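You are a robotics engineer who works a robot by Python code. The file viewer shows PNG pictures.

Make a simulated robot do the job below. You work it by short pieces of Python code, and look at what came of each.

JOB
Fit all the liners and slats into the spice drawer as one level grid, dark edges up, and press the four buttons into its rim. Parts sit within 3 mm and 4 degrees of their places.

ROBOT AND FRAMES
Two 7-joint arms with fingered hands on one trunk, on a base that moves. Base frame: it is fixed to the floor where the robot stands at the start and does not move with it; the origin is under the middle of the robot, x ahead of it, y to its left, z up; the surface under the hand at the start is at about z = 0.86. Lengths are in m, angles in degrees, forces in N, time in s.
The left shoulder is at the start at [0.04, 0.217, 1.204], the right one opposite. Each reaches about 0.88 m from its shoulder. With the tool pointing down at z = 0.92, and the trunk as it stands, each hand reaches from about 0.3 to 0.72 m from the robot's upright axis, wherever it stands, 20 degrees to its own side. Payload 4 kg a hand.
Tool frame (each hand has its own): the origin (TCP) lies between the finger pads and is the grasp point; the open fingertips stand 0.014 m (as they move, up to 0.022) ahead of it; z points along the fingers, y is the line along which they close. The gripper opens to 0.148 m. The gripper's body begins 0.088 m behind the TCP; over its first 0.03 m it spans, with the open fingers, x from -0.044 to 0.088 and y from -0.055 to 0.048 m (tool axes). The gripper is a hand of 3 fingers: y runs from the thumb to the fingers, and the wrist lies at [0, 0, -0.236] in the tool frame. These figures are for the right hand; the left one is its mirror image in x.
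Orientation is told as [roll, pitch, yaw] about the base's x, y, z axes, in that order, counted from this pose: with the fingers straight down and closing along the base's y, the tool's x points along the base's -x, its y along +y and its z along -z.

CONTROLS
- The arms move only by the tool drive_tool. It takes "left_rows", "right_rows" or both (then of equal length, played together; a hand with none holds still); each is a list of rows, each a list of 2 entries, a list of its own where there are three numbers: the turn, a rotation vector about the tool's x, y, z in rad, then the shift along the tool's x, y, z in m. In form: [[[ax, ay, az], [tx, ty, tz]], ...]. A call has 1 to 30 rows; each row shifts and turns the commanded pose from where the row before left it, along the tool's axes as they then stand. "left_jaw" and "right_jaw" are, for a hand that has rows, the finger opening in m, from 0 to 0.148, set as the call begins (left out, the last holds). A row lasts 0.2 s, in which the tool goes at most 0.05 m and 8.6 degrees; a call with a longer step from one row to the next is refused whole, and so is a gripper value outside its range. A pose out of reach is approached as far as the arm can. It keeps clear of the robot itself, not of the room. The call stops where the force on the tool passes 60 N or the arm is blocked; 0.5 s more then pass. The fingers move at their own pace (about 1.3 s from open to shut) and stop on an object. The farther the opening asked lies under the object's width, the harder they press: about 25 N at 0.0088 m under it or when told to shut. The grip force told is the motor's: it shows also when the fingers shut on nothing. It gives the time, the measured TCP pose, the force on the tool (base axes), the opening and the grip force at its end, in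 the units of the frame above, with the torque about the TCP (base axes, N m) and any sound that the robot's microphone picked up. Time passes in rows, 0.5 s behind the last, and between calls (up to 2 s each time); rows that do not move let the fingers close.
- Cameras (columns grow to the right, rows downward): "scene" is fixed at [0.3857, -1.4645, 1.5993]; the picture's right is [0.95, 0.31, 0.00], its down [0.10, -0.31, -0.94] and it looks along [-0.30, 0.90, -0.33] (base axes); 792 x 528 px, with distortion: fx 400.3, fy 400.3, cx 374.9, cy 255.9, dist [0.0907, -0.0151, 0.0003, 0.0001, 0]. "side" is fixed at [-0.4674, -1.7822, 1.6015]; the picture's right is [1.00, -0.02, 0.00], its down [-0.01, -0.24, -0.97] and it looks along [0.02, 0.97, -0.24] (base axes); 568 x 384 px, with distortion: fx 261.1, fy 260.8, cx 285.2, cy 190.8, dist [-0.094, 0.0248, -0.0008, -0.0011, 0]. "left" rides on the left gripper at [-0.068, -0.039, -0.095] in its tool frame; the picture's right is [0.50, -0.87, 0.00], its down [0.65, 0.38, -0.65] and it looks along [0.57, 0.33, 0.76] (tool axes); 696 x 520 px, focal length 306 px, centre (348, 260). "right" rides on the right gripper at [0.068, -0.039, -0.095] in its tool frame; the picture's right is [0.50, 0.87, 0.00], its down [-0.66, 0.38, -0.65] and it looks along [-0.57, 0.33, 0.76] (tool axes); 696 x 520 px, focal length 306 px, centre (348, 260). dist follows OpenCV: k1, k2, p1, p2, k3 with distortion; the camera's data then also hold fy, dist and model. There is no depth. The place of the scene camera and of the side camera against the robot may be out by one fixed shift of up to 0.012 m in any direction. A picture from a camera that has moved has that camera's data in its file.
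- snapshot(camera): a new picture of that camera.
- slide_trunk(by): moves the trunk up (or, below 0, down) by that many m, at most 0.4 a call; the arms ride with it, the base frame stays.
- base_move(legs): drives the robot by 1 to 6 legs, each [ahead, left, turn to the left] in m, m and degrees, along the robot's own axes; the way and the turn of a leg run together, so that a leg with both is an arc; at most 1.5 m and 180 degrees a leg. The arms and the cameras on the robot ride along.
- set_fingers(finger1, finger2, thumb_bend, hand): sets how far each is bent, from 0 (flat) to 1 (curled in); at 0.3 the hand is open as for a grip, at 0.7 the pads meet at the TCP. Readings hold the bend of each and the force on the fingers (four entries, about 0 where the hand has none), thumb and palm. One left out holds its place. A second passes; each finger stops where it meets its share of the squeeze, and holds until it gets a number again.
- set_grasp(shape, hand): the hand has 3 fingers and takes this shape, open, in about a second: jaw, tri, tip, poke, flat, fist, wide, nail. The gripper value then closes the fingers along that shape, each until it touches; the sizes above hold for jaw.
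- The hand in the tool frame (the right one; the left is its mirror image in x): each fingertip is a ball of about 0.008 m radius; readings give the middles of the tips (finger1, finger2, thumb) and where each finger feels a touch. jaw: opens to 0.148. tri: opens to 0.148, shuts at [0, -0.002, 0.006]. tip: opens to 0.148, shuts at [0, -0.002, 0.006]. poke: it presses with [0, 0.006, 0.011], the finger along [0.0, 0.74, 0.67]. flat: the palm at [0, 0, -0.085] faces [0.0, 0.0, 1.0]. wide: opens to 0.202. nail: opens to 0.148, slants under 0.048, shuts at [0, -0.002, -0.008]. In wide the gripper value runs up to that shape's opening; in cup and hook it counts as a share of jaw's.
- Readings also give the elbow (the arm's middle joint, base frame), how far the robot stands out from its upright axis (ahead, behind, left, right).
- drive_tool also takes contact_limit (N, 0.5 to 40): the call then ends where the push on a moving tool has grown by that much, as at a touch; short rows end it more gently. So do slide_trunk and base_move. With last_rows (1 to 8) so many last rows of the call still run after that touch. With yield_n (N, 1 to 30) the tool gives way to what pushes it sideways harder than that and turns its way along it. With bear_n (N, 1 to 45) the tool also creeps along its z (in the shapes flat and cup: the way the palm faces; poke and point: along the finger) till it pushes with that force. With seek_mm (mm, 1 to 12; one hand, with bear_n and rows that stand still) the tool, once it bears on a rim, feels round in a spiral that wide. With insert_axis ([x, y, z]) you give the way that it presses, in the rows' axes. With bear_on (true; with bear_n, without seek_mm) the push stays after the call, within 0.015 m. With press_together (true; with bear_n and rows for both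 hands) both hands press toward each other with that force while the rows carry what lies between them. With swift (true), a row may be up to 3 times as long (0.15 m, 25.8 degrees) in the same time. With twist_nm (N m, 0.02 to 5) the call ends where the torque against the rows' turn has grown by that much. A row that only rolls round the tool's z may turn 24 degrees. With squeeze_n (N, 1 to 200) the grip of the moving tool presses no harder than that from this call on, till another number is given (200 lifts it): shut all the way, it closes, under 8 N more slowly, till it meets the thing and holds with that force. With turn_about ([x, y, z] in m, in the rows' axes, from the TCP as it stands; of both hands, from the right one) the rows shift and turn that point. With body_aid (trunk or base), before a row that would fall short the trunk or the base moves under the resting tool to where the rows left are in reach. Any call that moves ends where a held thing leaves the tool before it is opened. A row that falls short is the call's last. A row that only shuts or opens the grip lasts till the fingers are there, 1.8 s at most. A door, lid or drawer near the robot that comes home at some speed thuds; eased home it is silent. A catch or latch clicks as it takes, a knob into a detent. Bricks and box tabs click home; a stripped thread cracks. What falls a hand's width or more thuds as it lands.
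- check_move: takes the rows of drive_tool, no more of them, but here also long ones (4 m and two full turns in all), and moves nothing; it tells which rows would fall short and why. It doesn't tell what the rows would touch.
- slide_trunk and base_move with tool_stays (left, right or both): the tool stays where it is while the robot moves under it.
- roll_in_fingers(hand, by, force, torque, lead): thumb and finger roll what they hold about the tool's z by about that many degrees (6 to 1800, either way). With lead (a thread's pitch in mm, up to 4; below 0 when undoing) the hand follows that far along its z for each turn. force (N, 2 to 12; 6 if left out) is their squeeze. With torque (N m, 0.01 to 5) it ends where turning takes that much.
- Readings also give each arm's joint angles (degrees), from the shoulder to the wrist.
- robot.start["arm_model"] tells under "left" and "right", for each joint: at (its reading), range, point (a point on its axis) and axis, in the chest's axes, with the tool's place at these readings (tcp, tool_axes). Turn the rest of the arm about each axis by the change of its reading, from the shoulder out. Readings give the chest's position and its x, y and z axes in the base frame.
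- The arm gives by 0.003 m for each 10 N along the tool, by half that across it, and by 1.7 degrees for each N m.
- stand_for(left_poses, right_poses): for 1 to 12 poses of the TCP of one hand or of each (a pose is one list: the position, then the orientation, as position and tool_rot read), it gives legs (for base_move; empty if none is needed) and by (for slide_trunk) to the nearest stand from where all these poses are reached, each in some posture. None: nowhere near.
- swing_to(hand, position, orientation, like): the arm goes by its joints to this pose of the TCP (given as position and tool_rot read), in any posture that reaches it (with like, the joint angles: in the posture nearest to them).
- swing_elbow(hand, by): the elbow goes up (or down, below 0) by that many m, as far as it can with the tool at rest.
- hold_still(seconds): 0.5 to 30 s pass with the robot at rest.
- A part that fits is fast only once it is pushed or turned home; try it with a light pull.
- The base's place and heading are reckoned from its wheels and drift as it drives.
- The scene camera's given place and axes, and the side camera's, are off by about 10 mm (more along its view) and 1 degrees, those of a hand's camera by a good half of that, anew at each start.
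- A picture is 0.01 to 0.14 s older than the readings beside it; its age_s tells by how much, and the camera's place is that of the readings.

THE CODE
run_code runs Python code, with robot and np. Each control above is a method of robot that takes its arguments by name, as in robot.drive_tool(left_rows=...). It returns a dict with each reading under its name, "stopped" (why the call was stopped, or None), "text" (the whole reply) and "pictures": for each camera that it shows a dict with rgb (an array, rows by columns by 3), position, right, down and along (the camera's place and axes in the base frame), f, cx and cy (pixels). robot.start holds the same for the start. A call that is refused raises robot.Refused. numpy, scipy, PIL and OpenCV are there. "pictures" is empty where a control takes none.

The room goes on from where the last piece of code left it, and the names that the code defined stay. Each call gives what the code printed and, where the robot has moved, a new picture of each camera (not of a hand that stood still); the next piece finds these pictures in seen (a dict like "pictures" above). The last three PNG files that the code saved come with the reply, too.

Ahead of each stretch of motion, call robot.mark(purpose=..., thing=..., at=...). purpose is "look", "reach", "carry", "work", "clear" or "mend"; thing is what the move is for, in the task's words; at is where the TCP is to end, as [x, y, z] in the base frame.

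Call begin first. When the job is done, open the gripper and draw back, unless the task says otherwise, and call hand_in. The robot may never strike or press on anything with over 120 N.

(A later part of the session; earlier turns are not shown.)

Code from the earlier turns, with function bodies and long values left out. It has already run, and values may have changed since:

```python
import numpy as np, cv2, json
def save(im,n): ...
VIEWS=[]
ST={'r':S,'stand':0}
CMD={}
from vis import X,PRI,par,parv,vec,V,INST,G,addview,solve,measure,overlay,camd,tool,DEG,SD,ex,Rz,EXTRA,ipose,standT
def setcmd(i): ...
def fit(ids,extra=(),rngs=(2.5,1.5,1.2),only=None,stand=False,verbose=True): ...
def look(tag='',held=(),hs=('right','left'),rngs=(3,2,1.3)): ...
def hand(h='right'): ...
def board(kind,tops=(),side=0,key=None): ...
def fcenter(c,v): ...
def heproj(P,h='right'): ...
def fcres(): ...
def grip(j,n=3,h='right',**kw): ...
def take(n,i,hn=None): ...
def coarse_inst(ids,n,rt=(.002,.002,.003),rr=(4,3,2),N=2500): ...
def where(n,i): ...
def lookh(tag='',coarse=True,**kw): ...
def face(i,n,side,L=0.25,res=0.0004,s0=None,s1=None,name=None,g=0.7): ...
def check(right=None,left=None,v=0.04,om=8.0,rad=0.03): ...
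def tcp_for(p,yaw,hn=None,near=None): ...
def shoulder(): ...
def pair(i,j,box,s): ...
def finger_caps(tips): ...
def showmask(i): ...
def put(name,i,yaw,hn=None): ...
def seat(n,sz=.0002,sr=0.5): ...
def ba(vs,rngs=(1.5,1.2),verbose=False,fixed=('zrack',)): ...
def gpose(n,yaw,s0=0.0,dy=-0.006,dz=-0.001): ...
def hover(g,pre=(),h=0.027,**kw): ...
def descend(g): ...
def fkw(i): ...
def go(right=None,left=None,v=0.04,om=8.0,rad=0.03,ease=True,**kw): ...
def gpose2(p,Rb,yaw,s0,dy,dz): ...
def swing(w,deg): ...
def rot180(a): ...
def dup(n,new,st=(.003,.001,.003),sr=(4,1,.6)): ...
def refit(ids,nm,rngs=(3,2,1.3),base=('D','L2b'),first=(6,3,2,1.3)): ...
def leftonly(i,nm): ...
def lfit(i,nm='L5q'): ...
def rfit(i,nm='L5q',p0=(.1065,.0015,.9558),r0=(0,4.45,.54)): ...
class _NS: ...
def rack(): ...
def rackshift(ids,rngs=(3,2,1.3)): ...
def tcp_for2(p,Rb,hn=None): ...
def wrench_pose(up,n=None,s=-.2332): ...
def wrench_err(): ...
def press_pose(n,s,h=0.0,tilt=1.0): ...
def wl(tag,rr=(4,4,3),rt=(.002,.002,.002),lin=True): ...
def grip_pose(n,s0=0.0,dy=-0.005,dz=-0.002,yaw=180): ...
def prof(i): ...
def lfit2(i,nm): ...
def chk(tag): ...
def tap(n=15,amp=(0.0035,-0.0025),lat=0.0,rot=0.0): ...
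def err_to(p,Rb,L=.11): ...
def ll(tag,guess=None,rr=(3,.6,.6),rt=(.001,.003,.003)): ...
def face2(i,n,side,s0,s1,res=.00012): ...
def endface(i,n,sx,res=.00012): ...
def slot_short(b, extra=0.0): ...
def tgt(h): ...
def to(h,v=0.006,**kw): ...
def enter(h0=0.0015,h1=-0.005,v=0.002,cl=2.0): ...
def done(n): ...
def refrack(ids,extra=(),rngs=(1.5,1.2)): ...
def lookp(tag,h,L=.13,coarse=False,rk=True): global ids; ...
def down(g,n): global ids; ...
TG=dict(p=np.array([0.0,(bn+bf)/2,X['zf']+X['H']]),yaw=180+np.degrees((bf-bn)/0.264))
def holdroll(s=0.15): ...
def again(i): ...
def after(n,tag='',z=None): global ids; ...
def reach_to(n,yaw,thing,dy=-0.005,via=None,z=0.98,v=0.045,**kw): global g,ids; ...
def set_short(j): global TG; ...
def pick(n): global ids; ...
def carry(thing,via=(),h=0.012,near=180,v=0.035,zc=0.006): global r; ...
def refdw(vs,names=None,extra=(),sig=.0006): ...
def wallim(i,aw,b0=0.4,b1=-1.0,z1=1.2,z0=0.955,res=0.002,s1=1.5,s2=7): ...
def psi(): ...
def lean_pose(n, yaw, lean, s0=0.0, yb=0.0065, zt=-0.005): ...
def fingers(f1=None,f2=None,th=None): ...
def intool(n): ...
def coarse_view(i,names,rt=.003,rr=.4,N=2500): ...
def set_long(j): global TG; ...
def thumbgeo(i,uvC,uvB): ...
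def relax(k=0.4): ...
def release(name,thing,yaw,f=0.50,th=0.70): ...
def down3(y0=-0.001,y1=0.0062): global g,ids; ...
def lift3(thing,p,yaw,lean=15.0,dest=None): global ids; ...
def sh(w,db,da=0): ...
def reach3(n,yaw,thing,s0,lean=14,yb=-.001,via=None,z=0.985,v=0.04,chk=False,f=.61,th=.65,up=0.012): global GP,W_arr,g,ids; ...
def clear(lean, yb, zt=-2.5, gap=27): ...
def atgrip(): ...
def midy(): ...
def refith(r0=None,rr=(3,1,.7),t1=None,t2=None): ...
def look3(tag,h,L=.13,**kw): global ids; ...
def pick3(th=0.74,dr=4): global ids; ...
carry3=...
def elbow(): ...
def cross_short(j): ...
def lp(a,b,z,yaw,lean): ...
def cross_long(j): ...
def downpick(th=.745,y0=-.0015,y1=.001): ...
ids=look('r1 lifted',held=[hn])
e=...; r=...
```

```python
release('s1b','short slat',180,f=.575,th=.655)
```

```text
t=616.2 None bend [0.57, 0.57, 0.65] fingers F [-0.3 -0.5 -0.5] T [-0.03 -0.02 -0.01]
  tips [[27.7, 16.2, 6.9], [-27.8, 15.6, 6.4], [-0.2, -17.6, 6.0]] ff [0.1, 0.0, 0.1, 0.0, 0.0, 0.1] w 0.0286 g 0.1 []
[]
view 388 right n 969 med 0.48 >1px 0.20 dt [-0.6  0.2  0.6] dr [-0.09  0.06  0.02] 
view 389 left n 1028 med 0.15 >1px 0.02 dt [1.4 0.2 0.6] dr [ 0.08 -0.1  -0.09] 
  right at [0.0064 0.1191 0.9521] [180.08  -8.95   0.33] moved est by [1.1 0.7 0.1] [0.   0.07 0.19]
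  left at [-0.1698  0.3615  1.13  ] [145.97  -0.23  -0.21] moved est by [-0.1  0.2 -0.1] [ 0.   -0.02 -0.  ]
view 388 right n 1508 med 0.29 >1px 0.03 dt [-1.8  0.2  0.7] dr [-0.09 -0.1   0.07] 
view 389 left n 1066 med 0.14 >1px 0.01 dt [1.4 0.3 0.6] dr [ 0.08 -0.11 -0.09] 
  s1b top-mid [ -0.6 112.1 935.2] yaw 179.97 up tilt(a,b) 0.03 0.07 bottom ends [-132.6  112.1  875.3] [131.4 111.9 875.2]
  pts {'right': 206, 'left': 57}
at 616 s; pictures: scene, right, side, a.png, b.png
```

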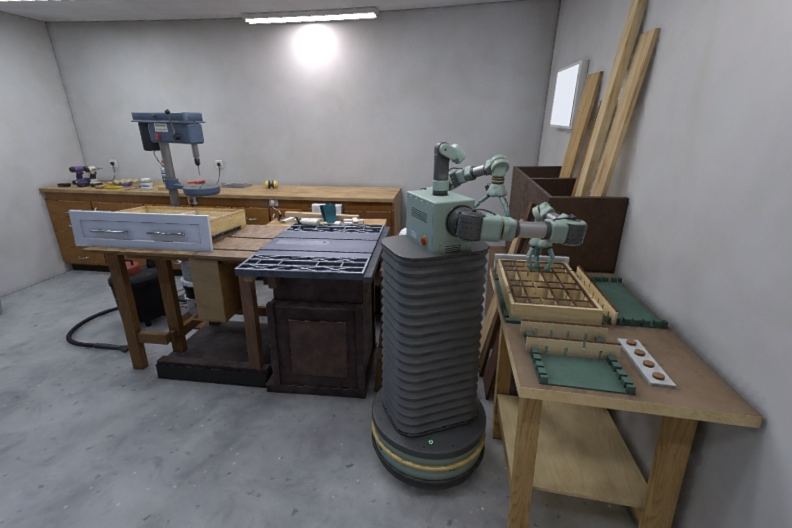

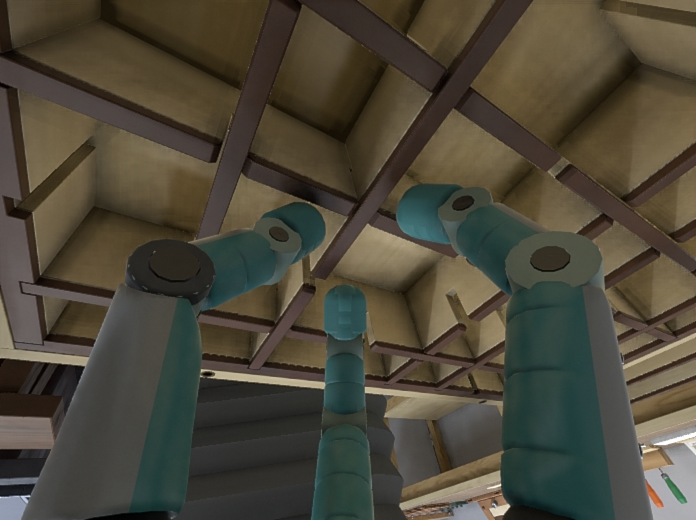

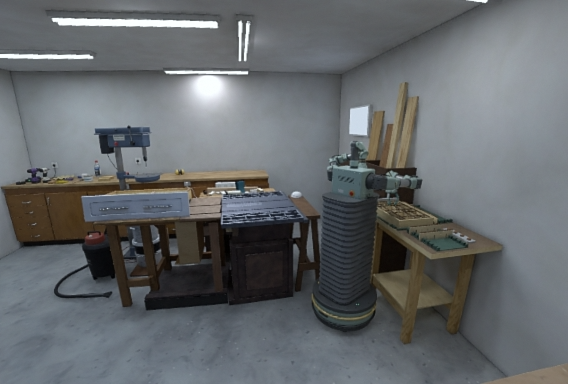

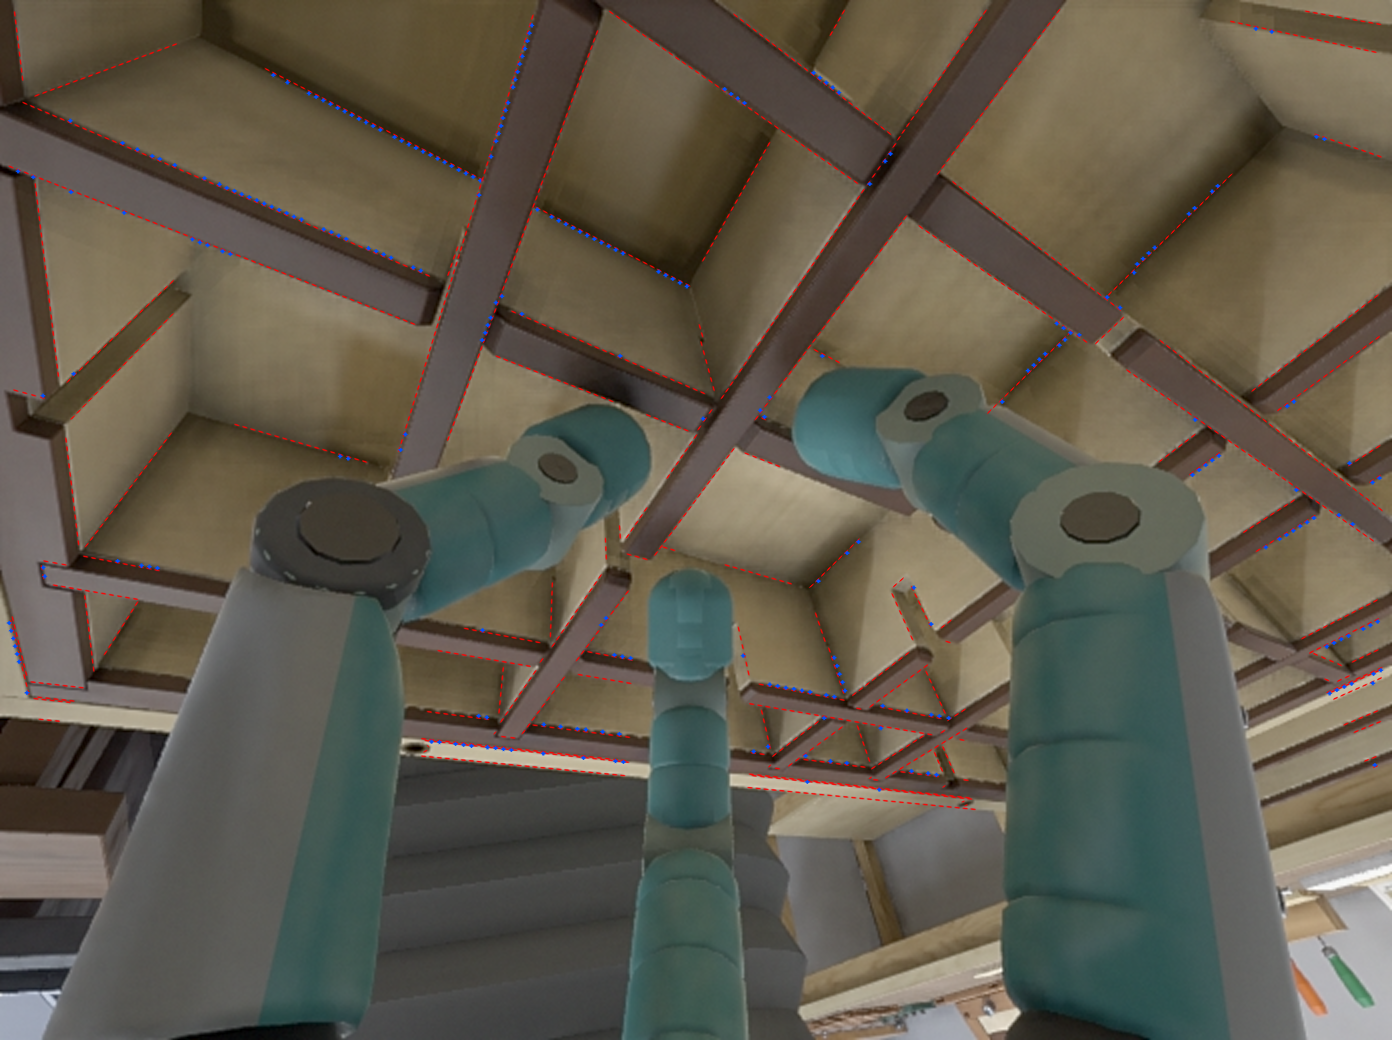

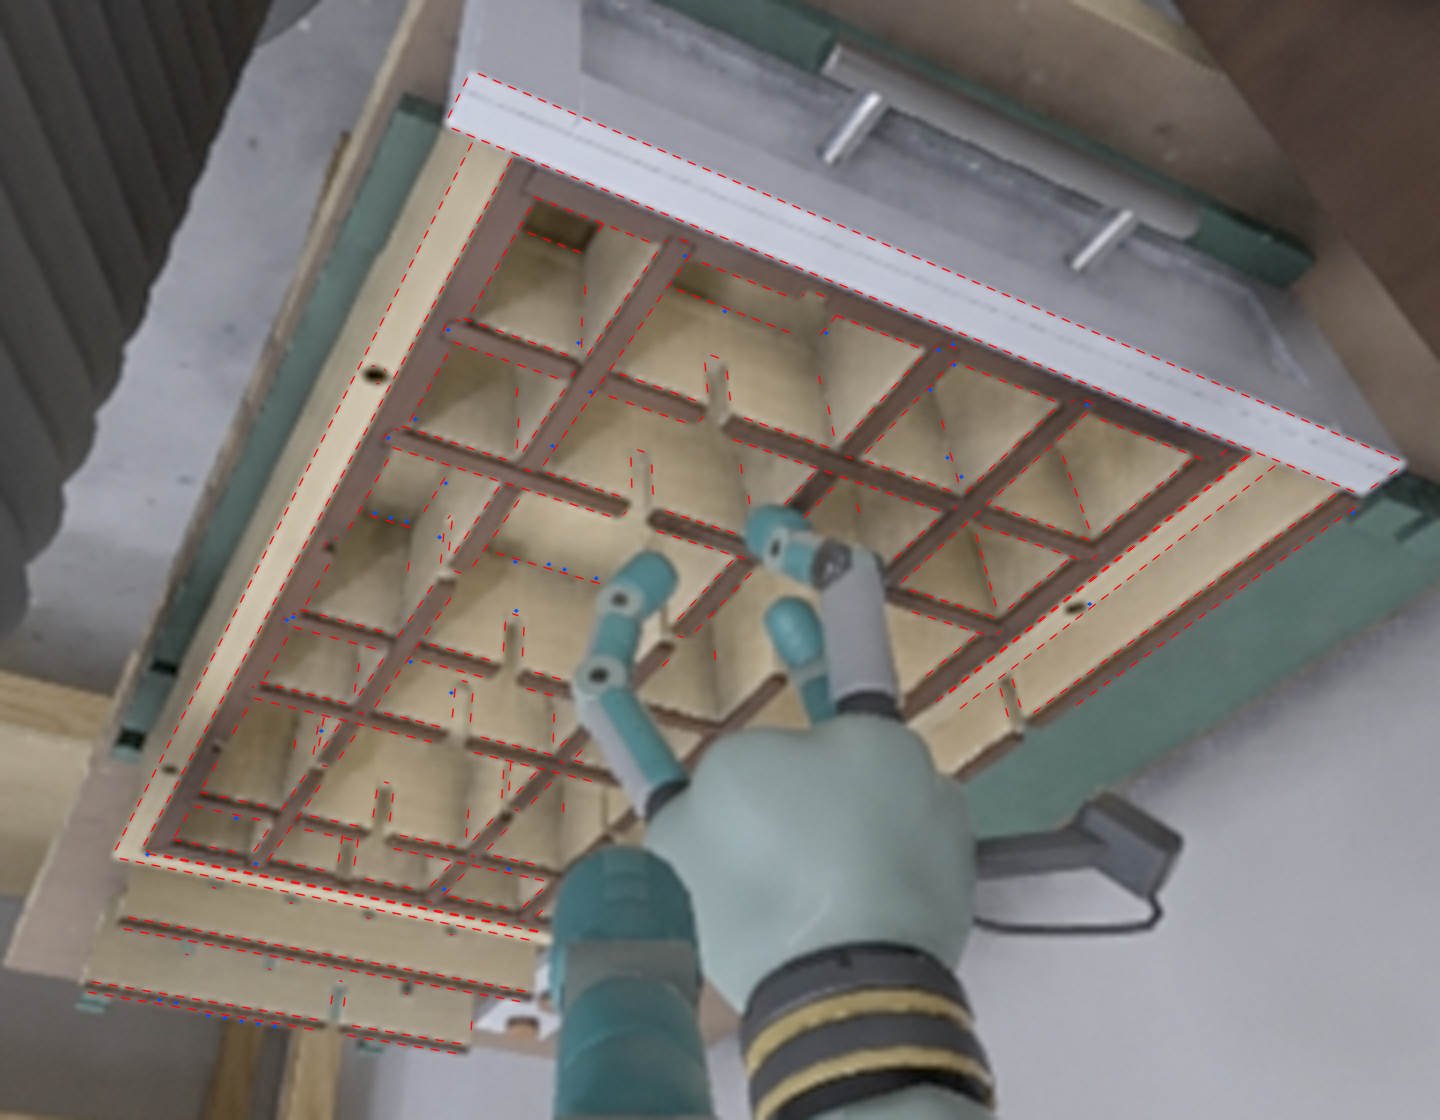

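```python
done('s1b')
ok=reach3('r5',180,'short slat',-.007,lean=4,z=.98,v=.045,f=.61,th=.65)
if ok:
    save(overlay(ids[0]),'a.png')
    r=check(right=[lp(-.007,-.45,1.012,180,9),lp(0,-.29,1.012,90,9),lp(.007,-.125,1.006,0,9),lp(.007,-.125,.95,0,9)])
```

```text
view 388 right n 1519 med 0.29 >1px 0.03 dt [-1.8  0.2  0.7] dr [-0.09 -0.11  0.07] 
view 389 left n 1067 med 0.14 >1px 0.01 dt [1.5 0.2 0.6] dr [ 0.08 -0.11 -0.09] 
  s1b top-mid [ -0.5 112.2 935.4] yaw 179.99 up tilt(a,b) -0.00 0.10 bottom ends [-132.5  112.1  875.4] [131.5 112.  875.4]
every row is in reach
t=620.6 right cmd [-0.0066 -0.4642  0.9536] [180.  -4.   0.] err [-3.6  0.  -0.1 -0.1  0.1  0.2] F [-0.5  0.4 -0.1] T [ 0.02 -0.01 -0.01] w 0.0285 g 0.0 q [  83  116  -90  119 -126  104  -90]
   ['stops so far: 1, the hardest at 65 N']
t=621.4 None bend [0.61, 0.61, 0.65] fingers F [0.2 0.4 0.2] T [0.01 0.02 0.02]
  tips [[22.1, 11.9, 5.8], [-22.1, 12.3, 5.7], [-0.2, -17.6, 6.0]] ff [0.1, 0.0, 0.0, 0.0, 0.0, 0.0] w 0.0216 g 0.0 []
view 390 right n 418 med 0.31 >1px 0.05 dt [-2.3  0.8 -0.6] dr [ 0.02  0.12 -0.02] 
view 391 left n 1348 med 0.13 >1px 0.02 dt [-0.9 -0.4  0.4] dr [ 0.05  0.06 -0.06] 
  right at [-0.0125 -0.4647  0.9525] [179.84  -3.83   0.31] moved est by [-5.8 -0.6 -1.1] [-0.16  0.17  0.31]
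  left at [-0.1689  0.3596  1.1302] [145.97  -0.16  -0.17] moved est by [ 0.9 -1.8  0.2] [0.   0.07 0.03]
view 390 right n 429 med 0.13 >1px 0.01 dt [-2.   0.7  0.8] dr [-0.02  0.02 -0.03] 
view 391 left n 1339 med 0.14 >1px 0.01 dt [-0.8 -0.4  0.4] dr [ 0.05  0.06 -0.06] 
  right at [-0.0122 -0.4649  0.9539] [179.83  -3.87   0.2 ] moved est by [ 0.3 -0.1  1.3] [-0.01 -0.04 -0.1 ]
  r5 top-mid [   0.7 -463.7  929. ] yaw 0.11 up tilt(a,b) -0.02 -0.08 bottom ends [-131.3 -463.9  869. ] [ 132.7 -463.4  869.1]
board in tool [13.  -2.9 24.7] tips in board frame [[9.1, -13.5, 19.8], [-35.1, -13.7, 20.1], [-13.0, 16.0, 17.7]]
every row is in reach
at 621 s; pictures: scene, right, side, a.png
```

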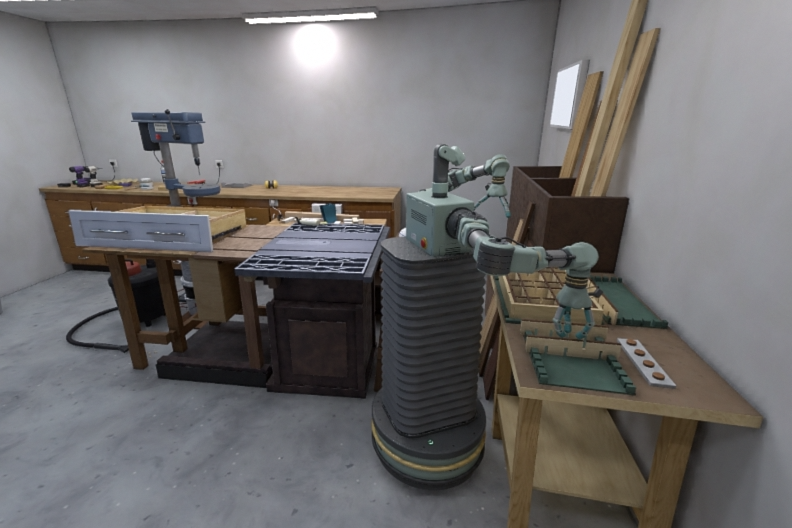

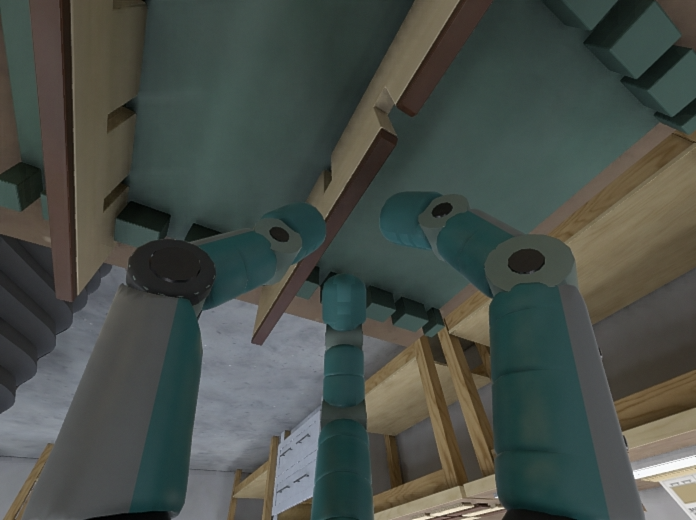

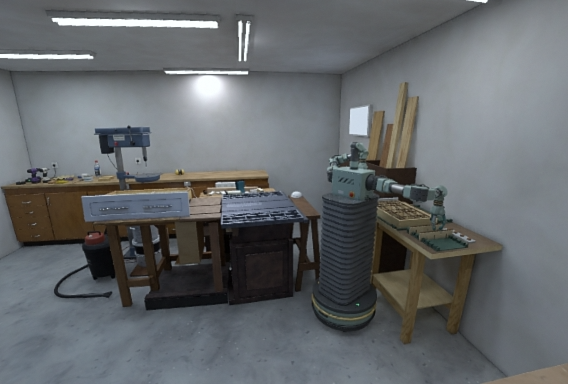

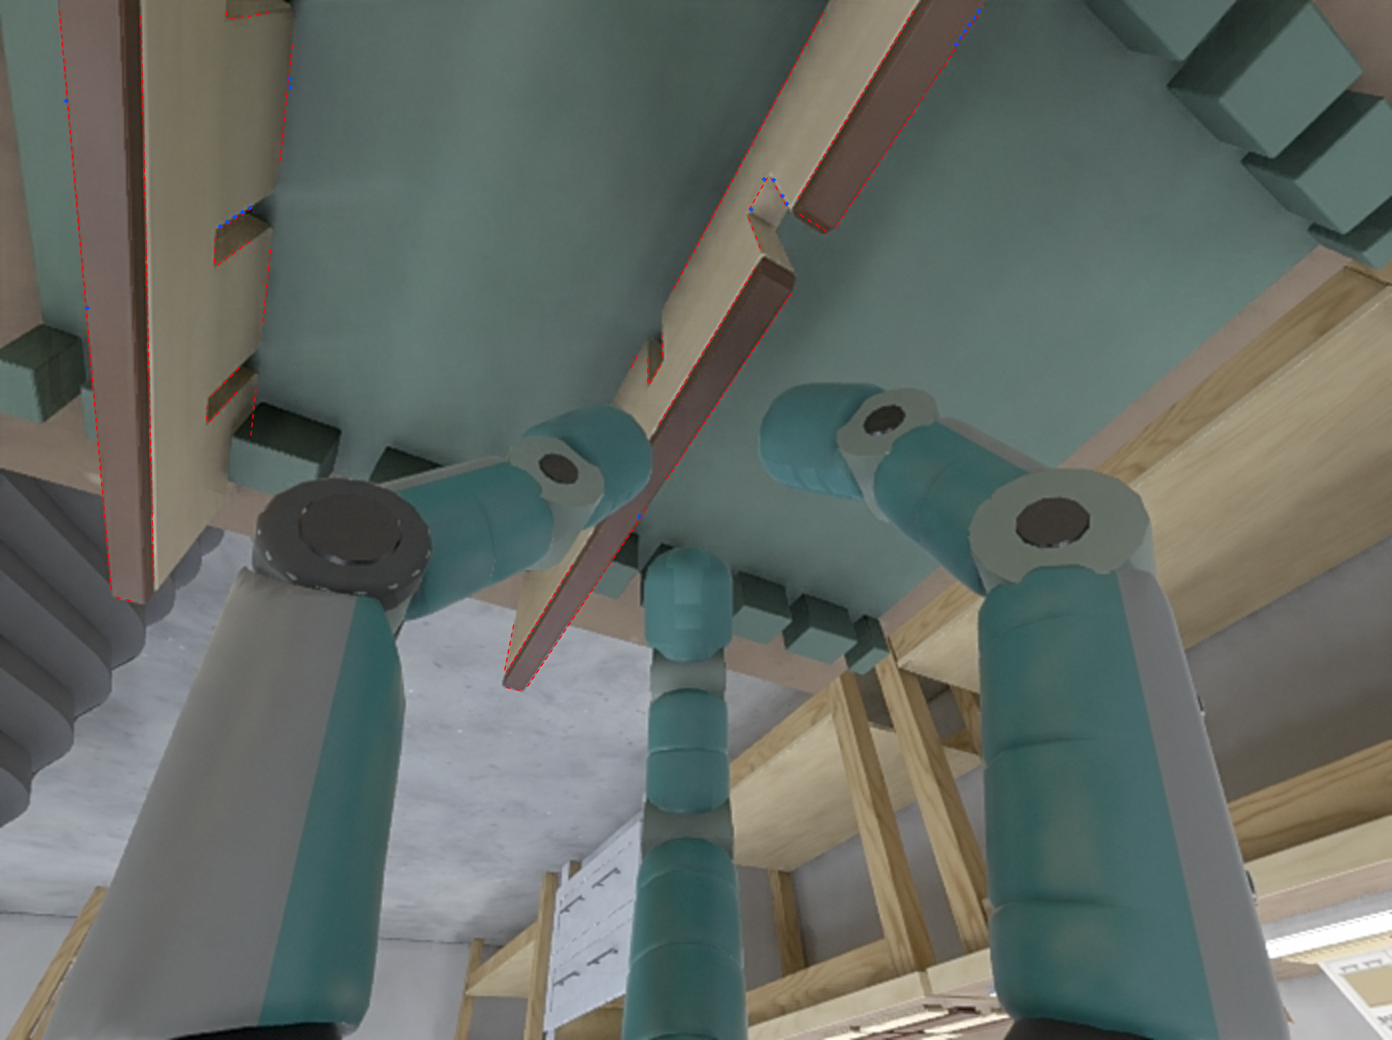

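```python
ok=downpick(.745)
save(overlay(ids[0]),'a.png')
```

```text
t=623.3 right cmd [-0.0063 -0.4629  0.9264] [180.  -4.   0.] err [ 1.6 -0.9 -0.1 -0.3 -0.2 -0.3] F [0.6 0.3 0.1] T [-0.02  0.01 -0.01] w 0.0216 g 0.1 q [  85  115  -95  118 -127   99  -86]
   ['stops so far: 1, the hardest at 65 N']
view 392 right n 156 med 0.33 >1px 0.02 dt [-1.9  0.4  0.4] dr [-0.05 -0.07  0.08] 
view 393 left n 1296 med 0.13 >1px 0.02 dt [-0.8 -0.4  0.2] dr [ 0.04  0.05 -0.07] 
  right at [-0.0057 -0.4642  0.927 ] [179.8   -4.32  -0.38] moved est by [ 0.6 -1.3  0.5] [-0.2  -0.32 -0.38]
  left at [-0.1689  0.3596  1.1303] [145.97  -0.17  -0.2 ] moved est by [-0.  -0.   0.1] [ 0.   -0.   -0.03]
  coarse r5 [ 0.3 -0.4  0.4] [-0.1  -0.02 -0.07] score 0.72
view 392 right n 445 med 0.15 >1px 0.02 dt [-2.4  0.6  0.2] dr [-0.04 -0.07  0.08] 
view 393 left n 1340 med 0.13 >1px 0.02 dt [-0.8 -0.3  0.2] dr [ 0.04  0.05 -0.07] 
  right at [-0.0062 -0.464   0.9267] [179.79  -4.31  -0.37] moved est by [-0.5  0.1 -0.2] [-0.    0.01  0.  ]
  r5 top-mid [   0.8 -463.8  929.1] yaw 0.08 up tilt(a,b) -0.03 0.01 bottom ends [-131.2 -464.   869.1] [ 132.8 -463.7  869.2]
board in tool [ 7.  -0.  -2.4] tips in board frame [[15.1, -12.6, -7.1], [-29.1, -12.8, -7.3], [-7.0, 16.9, -9.7]]
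  tips [[22.1, 11.9, 5.8], [-22.1, 12.3, 5.7], [-0.2, -17.6, 6.0]] ff [0.1, 0.0, 0.0, 0.1, 0.0, 0.0] w 0.0216 g 0.1 []
t=624.5 None bend [0.61, 0.6, 0.71] fingers F [-0.5  2.1 -0.4] T [0.05 0.01 0.04]
  tips [[21.6, 13.9, 6.7], [-22.6, 13.7, 6.6], [0.4, -5.0, 5.1]] ff [7.5, 8.0, 0.0, 0.0, 17.0, 0.0] w 0.0136 g 16.0 [('right_touch', [[0.0218, 0.0077, 0.0054], [-0.0223, 0.0076, 0.0051], [0.0004, 0.0004, 0.0042]])]
view 394 right n 172 med 0.30 >1px 0.01 dt [-1.9  0.5  0.4] dr [-0.06 -0.08  0.08] 
view 395 left n 1302 med 0.13 >1px 0.02 dt [-0.8 -0.3  0.3] dr [ 0.04  0.06 -0.07] 
  right at [-0.0054 -0.4639  0.9265] [179.92  -4.17  -0.28] moved est by [ 0.8  0.1 -0.2] [0.13 0.14 0.09]
  left at [-0.169   0.3597  1.1302] [145.97  -0.17  -0.18] moved est by [-0.1  0.1 -0.1] [-0.   -0.01  0.02]
roll guess 4.627194647469929
  coarse s5h394 [-0.4 -0.5  0.3] [ 0.45 -0.48  0.03] score 0.73
view 394 right n 446 med 0.22 >1px 0.04 dt [-2.5  0.8  0. ] dr [-0.05 -0.06  0.09] 
view 395 left n 1342 med 0.13 >1px 0.01 dt [-0.8 -0.3  0.2] dr [ 0.04  0.06 -0.07] 
  right at [-0.006  -0.4637  0.9262] [179.93  -4.17  -0.27] moved est by [-0.6  0.2 -0.3] [0.01 0.   0.02]
s5h394.t0=6.75(0.05)  s5h394.t1=4.74(0.05)  s5h394.t2=-2.85(0.11)  s5h394.r0=5.04(0.06)  s5h394.r1=-0.18(0.05)  s5h394.r2=-0.08(0.03)
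  s5h394 top-mid [   0.8 -468.2  929.4] yaw 0.13 up tilt(a,b) -0.07 -5.16 bottom ends [-131.2 -463.1  869.5] [ 132.8 -462.5  869.8]
board in tool [ 6.8  4.7 -2.8] tips in board frame [[14.8, -10.6, -7.9], [-29.4, -10.3, -8.0], [-6.3, 8.3, -9.4]]
  pts {'right': 268, 'left': 49}
at 625 s; pictures: scene, right, side, a.png
```

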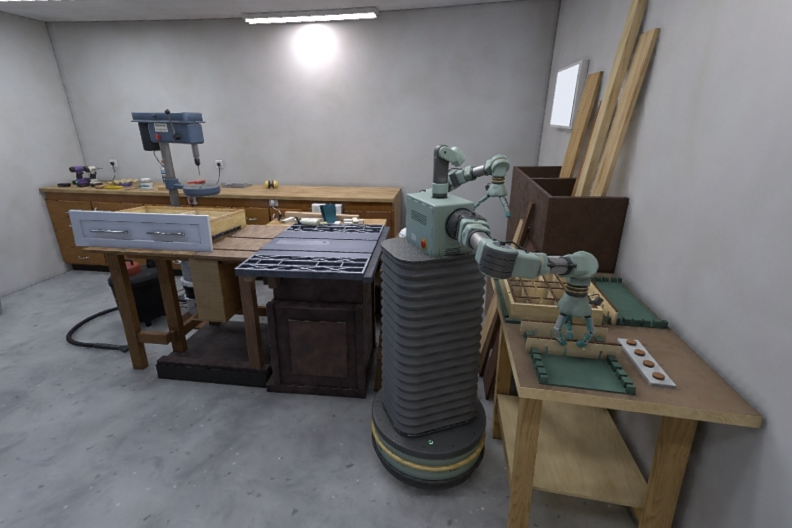

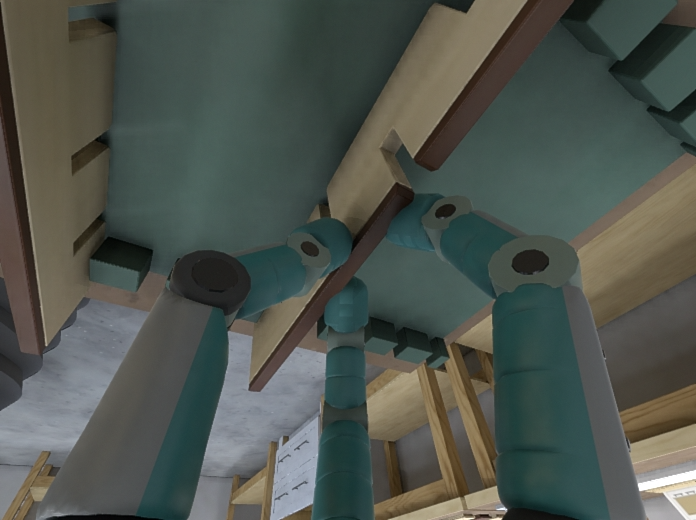

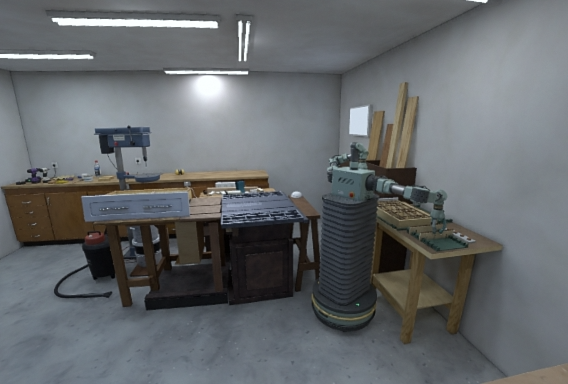

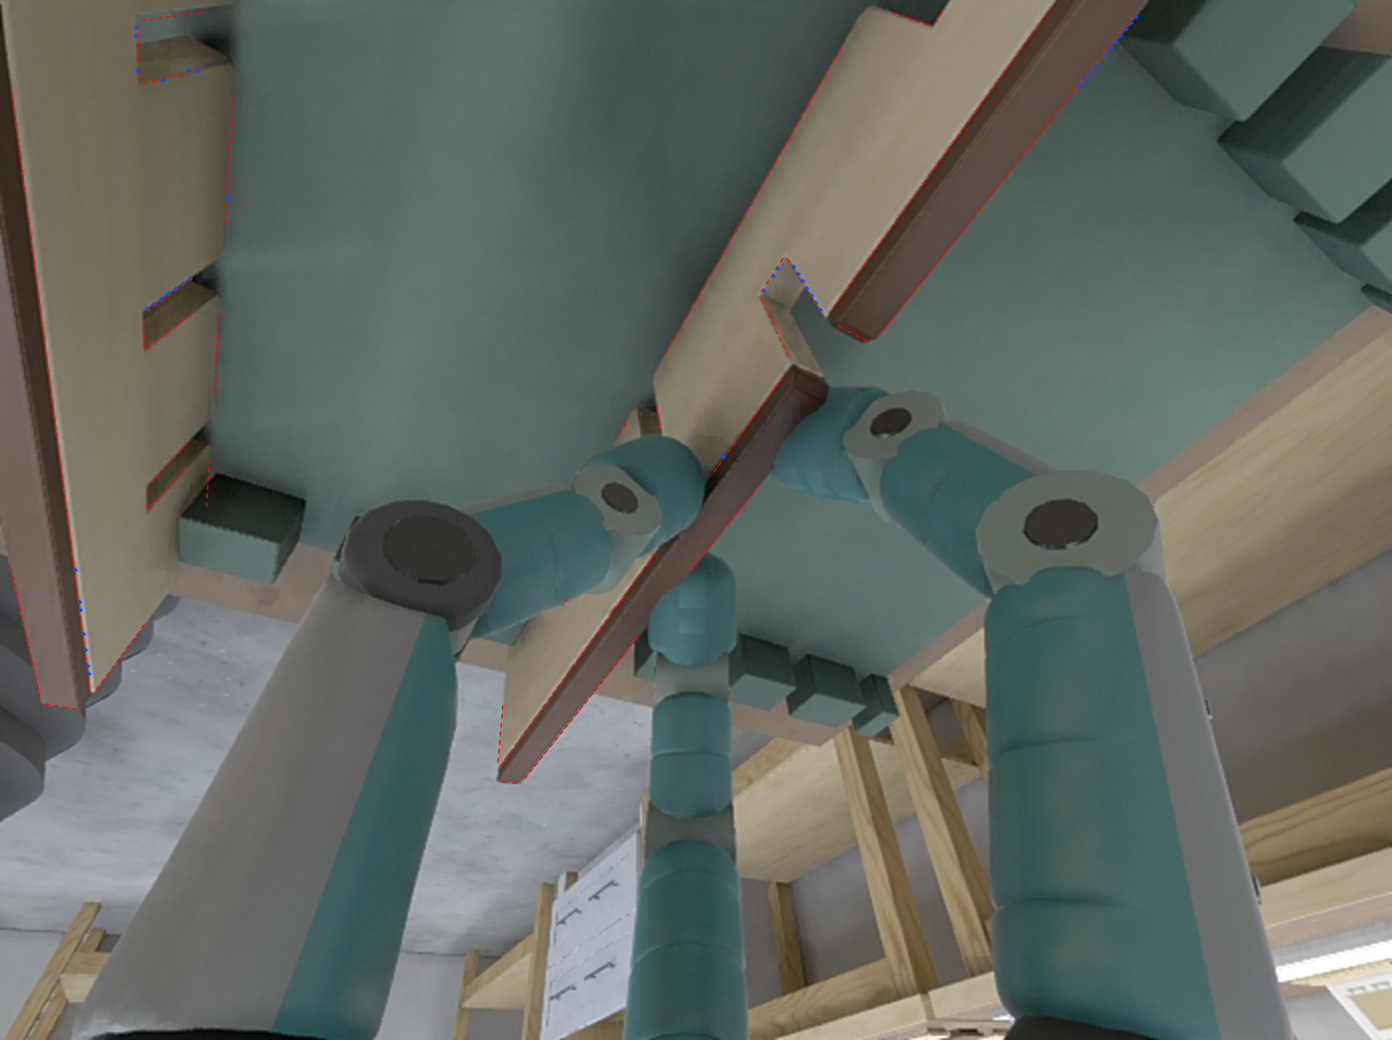

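```python
set_short(1)
dest=tcp_for(tgt(-.04),TG['yaw'],near=0); print(dest)
ok=lift3('short slat',[.0006,-.4636,.929],0,lean=9.0,dest=dest[:3])
hn=again(len(VIEWS)); ids=look('r5 lifted',held=[hn]); refith(rr=(3,1,.7)); ST['ids']=ids
w=tcp_for(tgt(.014),TG['yaw'],near=0); m=tcp_for([0.0,-.285,tgt(.022)[2]],-90,near=90); u=CMD['right'].copy(); u[2]=w[2]+.008; u[1]+=.015
print(w,m); r=check(right=[u,m,w,tcp_for(tgt(-.041),TG['yaw'],near=0)])
save(overlay(ids[0]),'a.png')
```

```text
target {'p': array([-0.0002, -0.1191,  0.9355]), 'yaw': np.float64(179.95413773092847)} -0.11902891611095527 -0.1192434360671479
[ 0.0065 -0.1234  0.9523 -0.2293  9.3359  0.1668]
t=626.7 right cmd [-0.006  -0.4593  0.9543] [179.82  -9.    -0.17] err [ 2.3  1.7  2.  -0.1 -0.  -0.1] F [-0.4  0.4 -1.1] T [ 0.02 -0.02  0.02] w 0.0137 g 16.4 q [  80  114  -87  122 -131  107  -85]
   ['stops so far: 1, the hardest at 65 N']
  tips [[22.4, 13.3, 5.3], [-21.5, 13.3, 5.9], [0.4, -5.0, 5.1]] ff [8.3, 8.2, 0.0, 0.0, 16.6, 0.1] w 0.0137 g 16.4 [('right_touch', [[0.0215, 0.0082, 0.0048], [-0.0218, 0.0076, 0.005], [0.0003, -0.0004, 0.0055]])]
view 396 right n 221 med 0.19 >1px 0.04 dt [-0.7 -0.4  0.3] dr [-0.01 -0.01  0.07] 
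view 397 left n 1298 med 0.13 >1px 0.02 dt [-0.8 -0.4  0.2] dr [ 0.04  0.05 -0.07] 
  right at [-0.0046 -0.459   0.956 ] [179.92  -9.02  -0.17] moved est by [1.3 0.4 1.7] [ 0.11 -0.02  0.  ]
  left at [-0.1689  0.3597  1.1301] [145.97  -0.17  -0.18] moved est by [ 0.1 -0.1 -0.1] [-0.  0. -0.]
  coarse s5h396 [-0.1 -0.4 -0.3] [-6.02 -0.18 -0.5 ] score 0.75
view 396 right n 492 med 0.15 >1px 0.01 dt [-1.5 -0.3  0.1] dr [-0.02 -0.03  0.04] 
view 397 left n 1352 med 0.13 >1px 0.01 dt [-0.9 -0.4  0.3] dr [ 0.05  0.05 -0.07] 
  right at [-0.0054 -0.4589  0.9558] [179.89  -9.03  -0.19] moved est by [-0.8  0.1 -0.2] [-0.03 -0.01 -0.02]
s5h396.t0=6.83(0.05)  s5h396.t1=4.32(0.05)  s5h396.t2=-2.63(0.11)  s5h396.r0=-1.51(0.06)  s5h396.r1=-0.12(0.05)  s5h396.r2=-0.68(0.03)
  s5h396 top-mid [   1.4 -462.8  959.1] yaw -0.52 up tilt(a,b) 0.05 6.23 bottom ends [-130.7 -468.1  899.5] [ 133.3 -470.5  899.5]
board in tool [ 6.8  4.3 -2.6] tips in board frame [[15.7, -9.2, -7.4], [-28.2, -9.6, -8.2], [-6.5, 8.9, -8.2]]
  pts {'right': 266, 'left': 61}
[ 0.0066 -0.1233  1.0071  0.3526  2.7878  0.2554] [ 0.0041 -0.2782  1.0151 90.3984 -0.2577  2.7876]
every row is in reach
at 627 s; pictures: scene, right, side, a.png
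```

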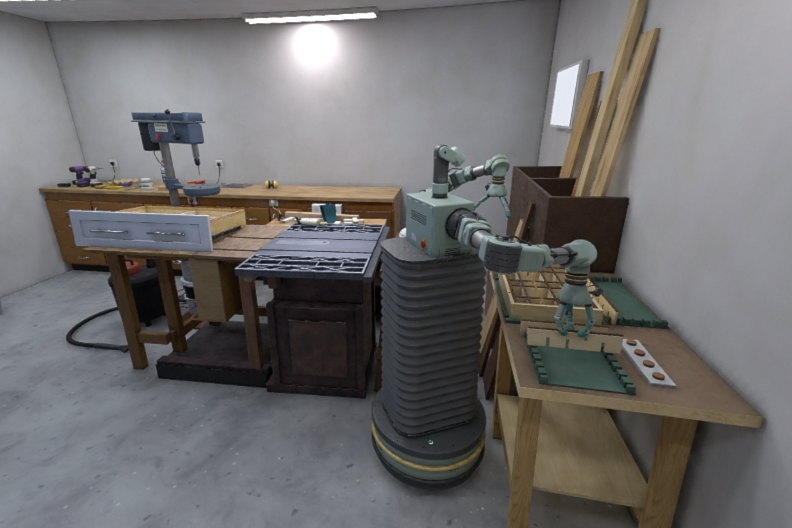

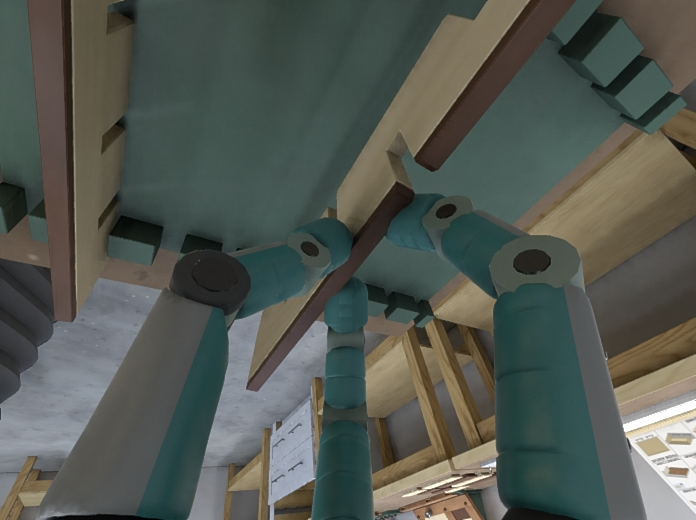

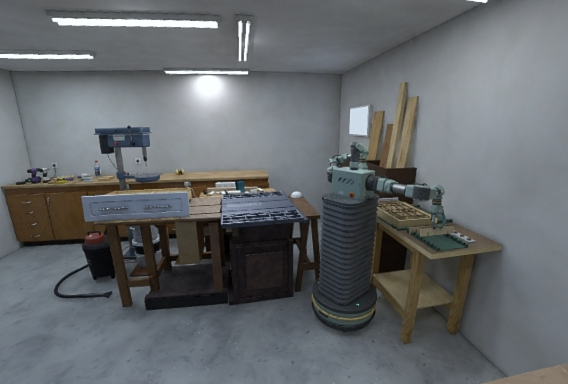

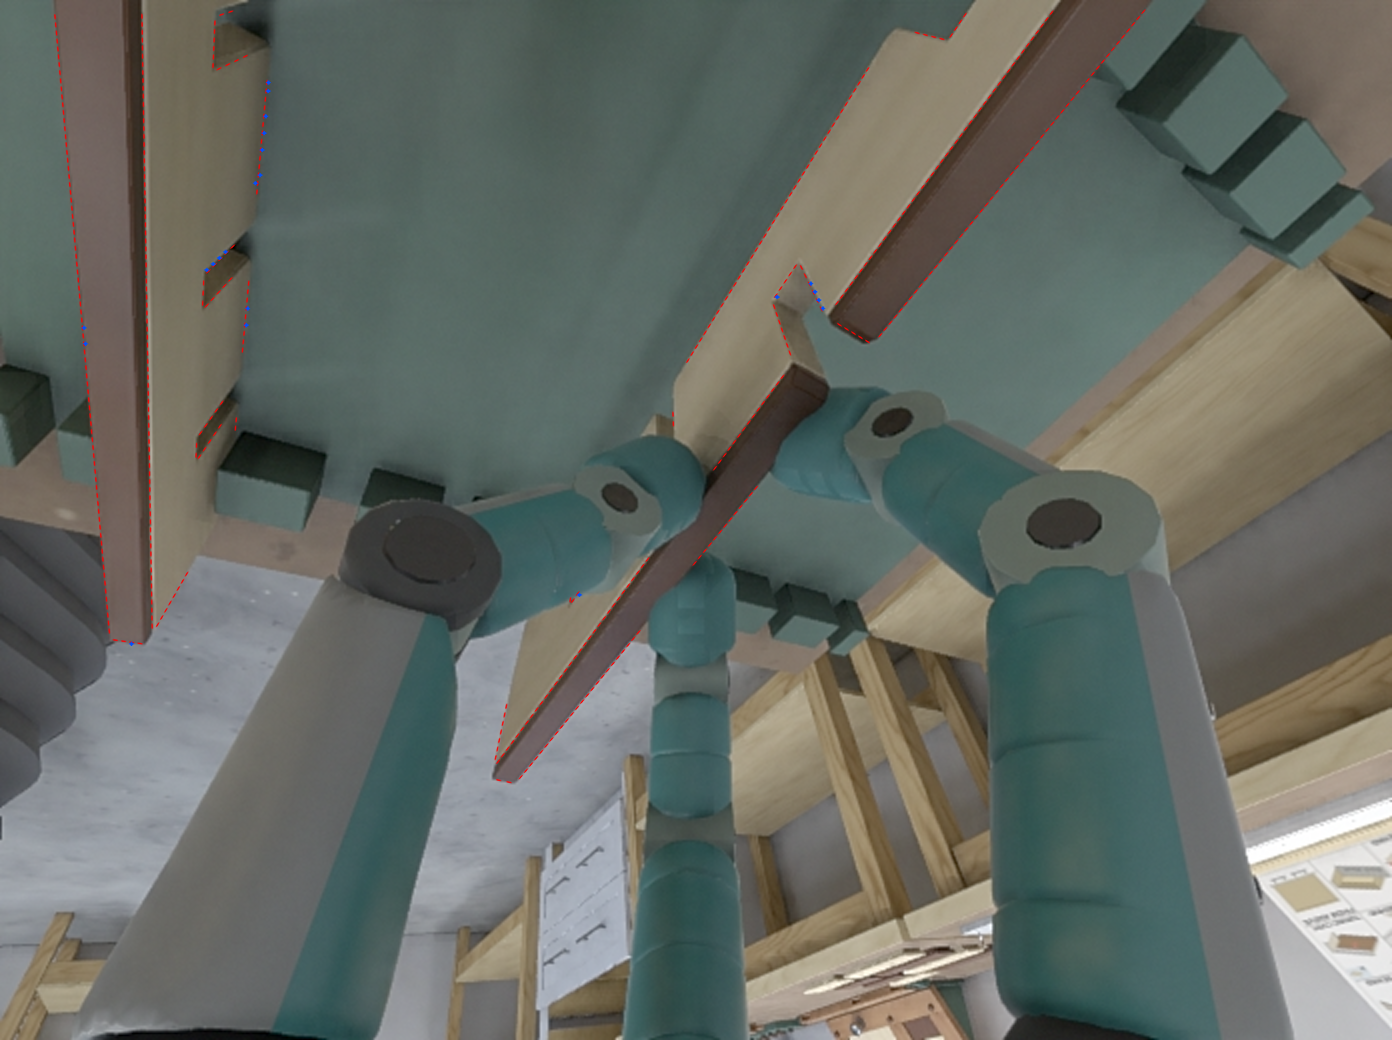

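```python
carry3('r5 over place',via=[m],near=0,h=.014,zc=.008,drift=(0,.015))
save(overlay(ids[0]),'a.png'); save(overlay(ids[1],(200,180,560,460),4),'b.png')
```

```text
t=632.9 right cmd [ 0.0066 -0.1233  1.0071] [0.35 2.79 0.26] err [ 0.8  0.1  0.2 -0.  -0.1  0.3] F [-0.9  0.4 -1.4] T [-0.01  0.    0.01] w 0.0137 g 16.2 q [  83   68  -76  132 -125  116  144]
   ['stops so far: 1, the hardest at 65 N']
view 398 right n 1434 med 0.27 >1px 0.06 dt [ 0.6  0.4 -0. ] dr [ 0.01 -0.11  0.05] 
view 399 left n 1130 med 0.12 >1px 0.02 dt [-0.8 -0.3  0.2] dr [ 0.02  0.05 -0.08] 
  right at [ 0.008  -0.1217  1.0078] [0.45 2.81 0.39] moved est by [1.3 1.6 0.7] [0.09 0.03 0.13]
  left at [-0.1692  0.3601  1.1299] [145.95  -0.19  -0.22] moved est by [-0.3  0.5 -0.2] [-0.02 -0.02 -0.04]
  coarse s5h398 [-0.2  0.1 -0.7] [-1.24  0.04  0.  ] score 0.74
view 398 right n 1668 med 0.23 >1px 0.02 dt [ 0.6  0.4 -0. ] dr [ 0.01 -0.12  0.05] 
view 399 left n 1176 med 0.13 >1px 0.01 dt [-0.8 -0.3  0.2] dr [ 0.03  0.05 -0.07] 
  right at [ 0.008  -0.1217  1.0078] [0.44 2.81 0.38] moved est by [-0.  0.  0.] [-0. -0. -0.]
s5h398.t0=6.94(0.07)  s5h398.t1=3.66(0.04)  s5h398.t2=-2.48(0.09)  s5h398.r0=-2.83(0.06)  s5h398.r1=0.05(0.05)  s5h398.r2=-0.80(0.03)
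  s5h398 top-mid [   1.  -118.2 1010.5] yaw 179.93 up tilt(a,b) -0.05 -1.34 bottom ends [-130.9 -116.7  950.4] [ 133.1 -117.   950.6]
board in tool [ 6.9  3.7 -2.5] tips in board frame [[15.1, -9.3, -7.6], [-28.5, -9.9, -7.5], [-6.6, 8.4, -7.8]]
  pts {'right': 258, 'left': 57}
  err top-mid [1.2 0.9 0.5] bottom -s [1.3 2.3 0.7] +s [1.3 2.4 0.5] rot [ 1.34 -0.05 -0.02]
  tips [[21.9, 12.9, 5.5], [-21.7, 13.1, 5.1], [0.4, -5.0, 5.1]] ff [8.1, 8.1, 0.0, 0.0, 16.3, 0.0] w 0.0137 g 16.2 [('right_touch', [[0.0217, 0.0077, 0.0048], [-0.0224, 0.0071, 0.0047], [0.0003, -0.0002, 0.0056]])]
at 633 s; pictures: scene, right, side, a.png, b.png
```

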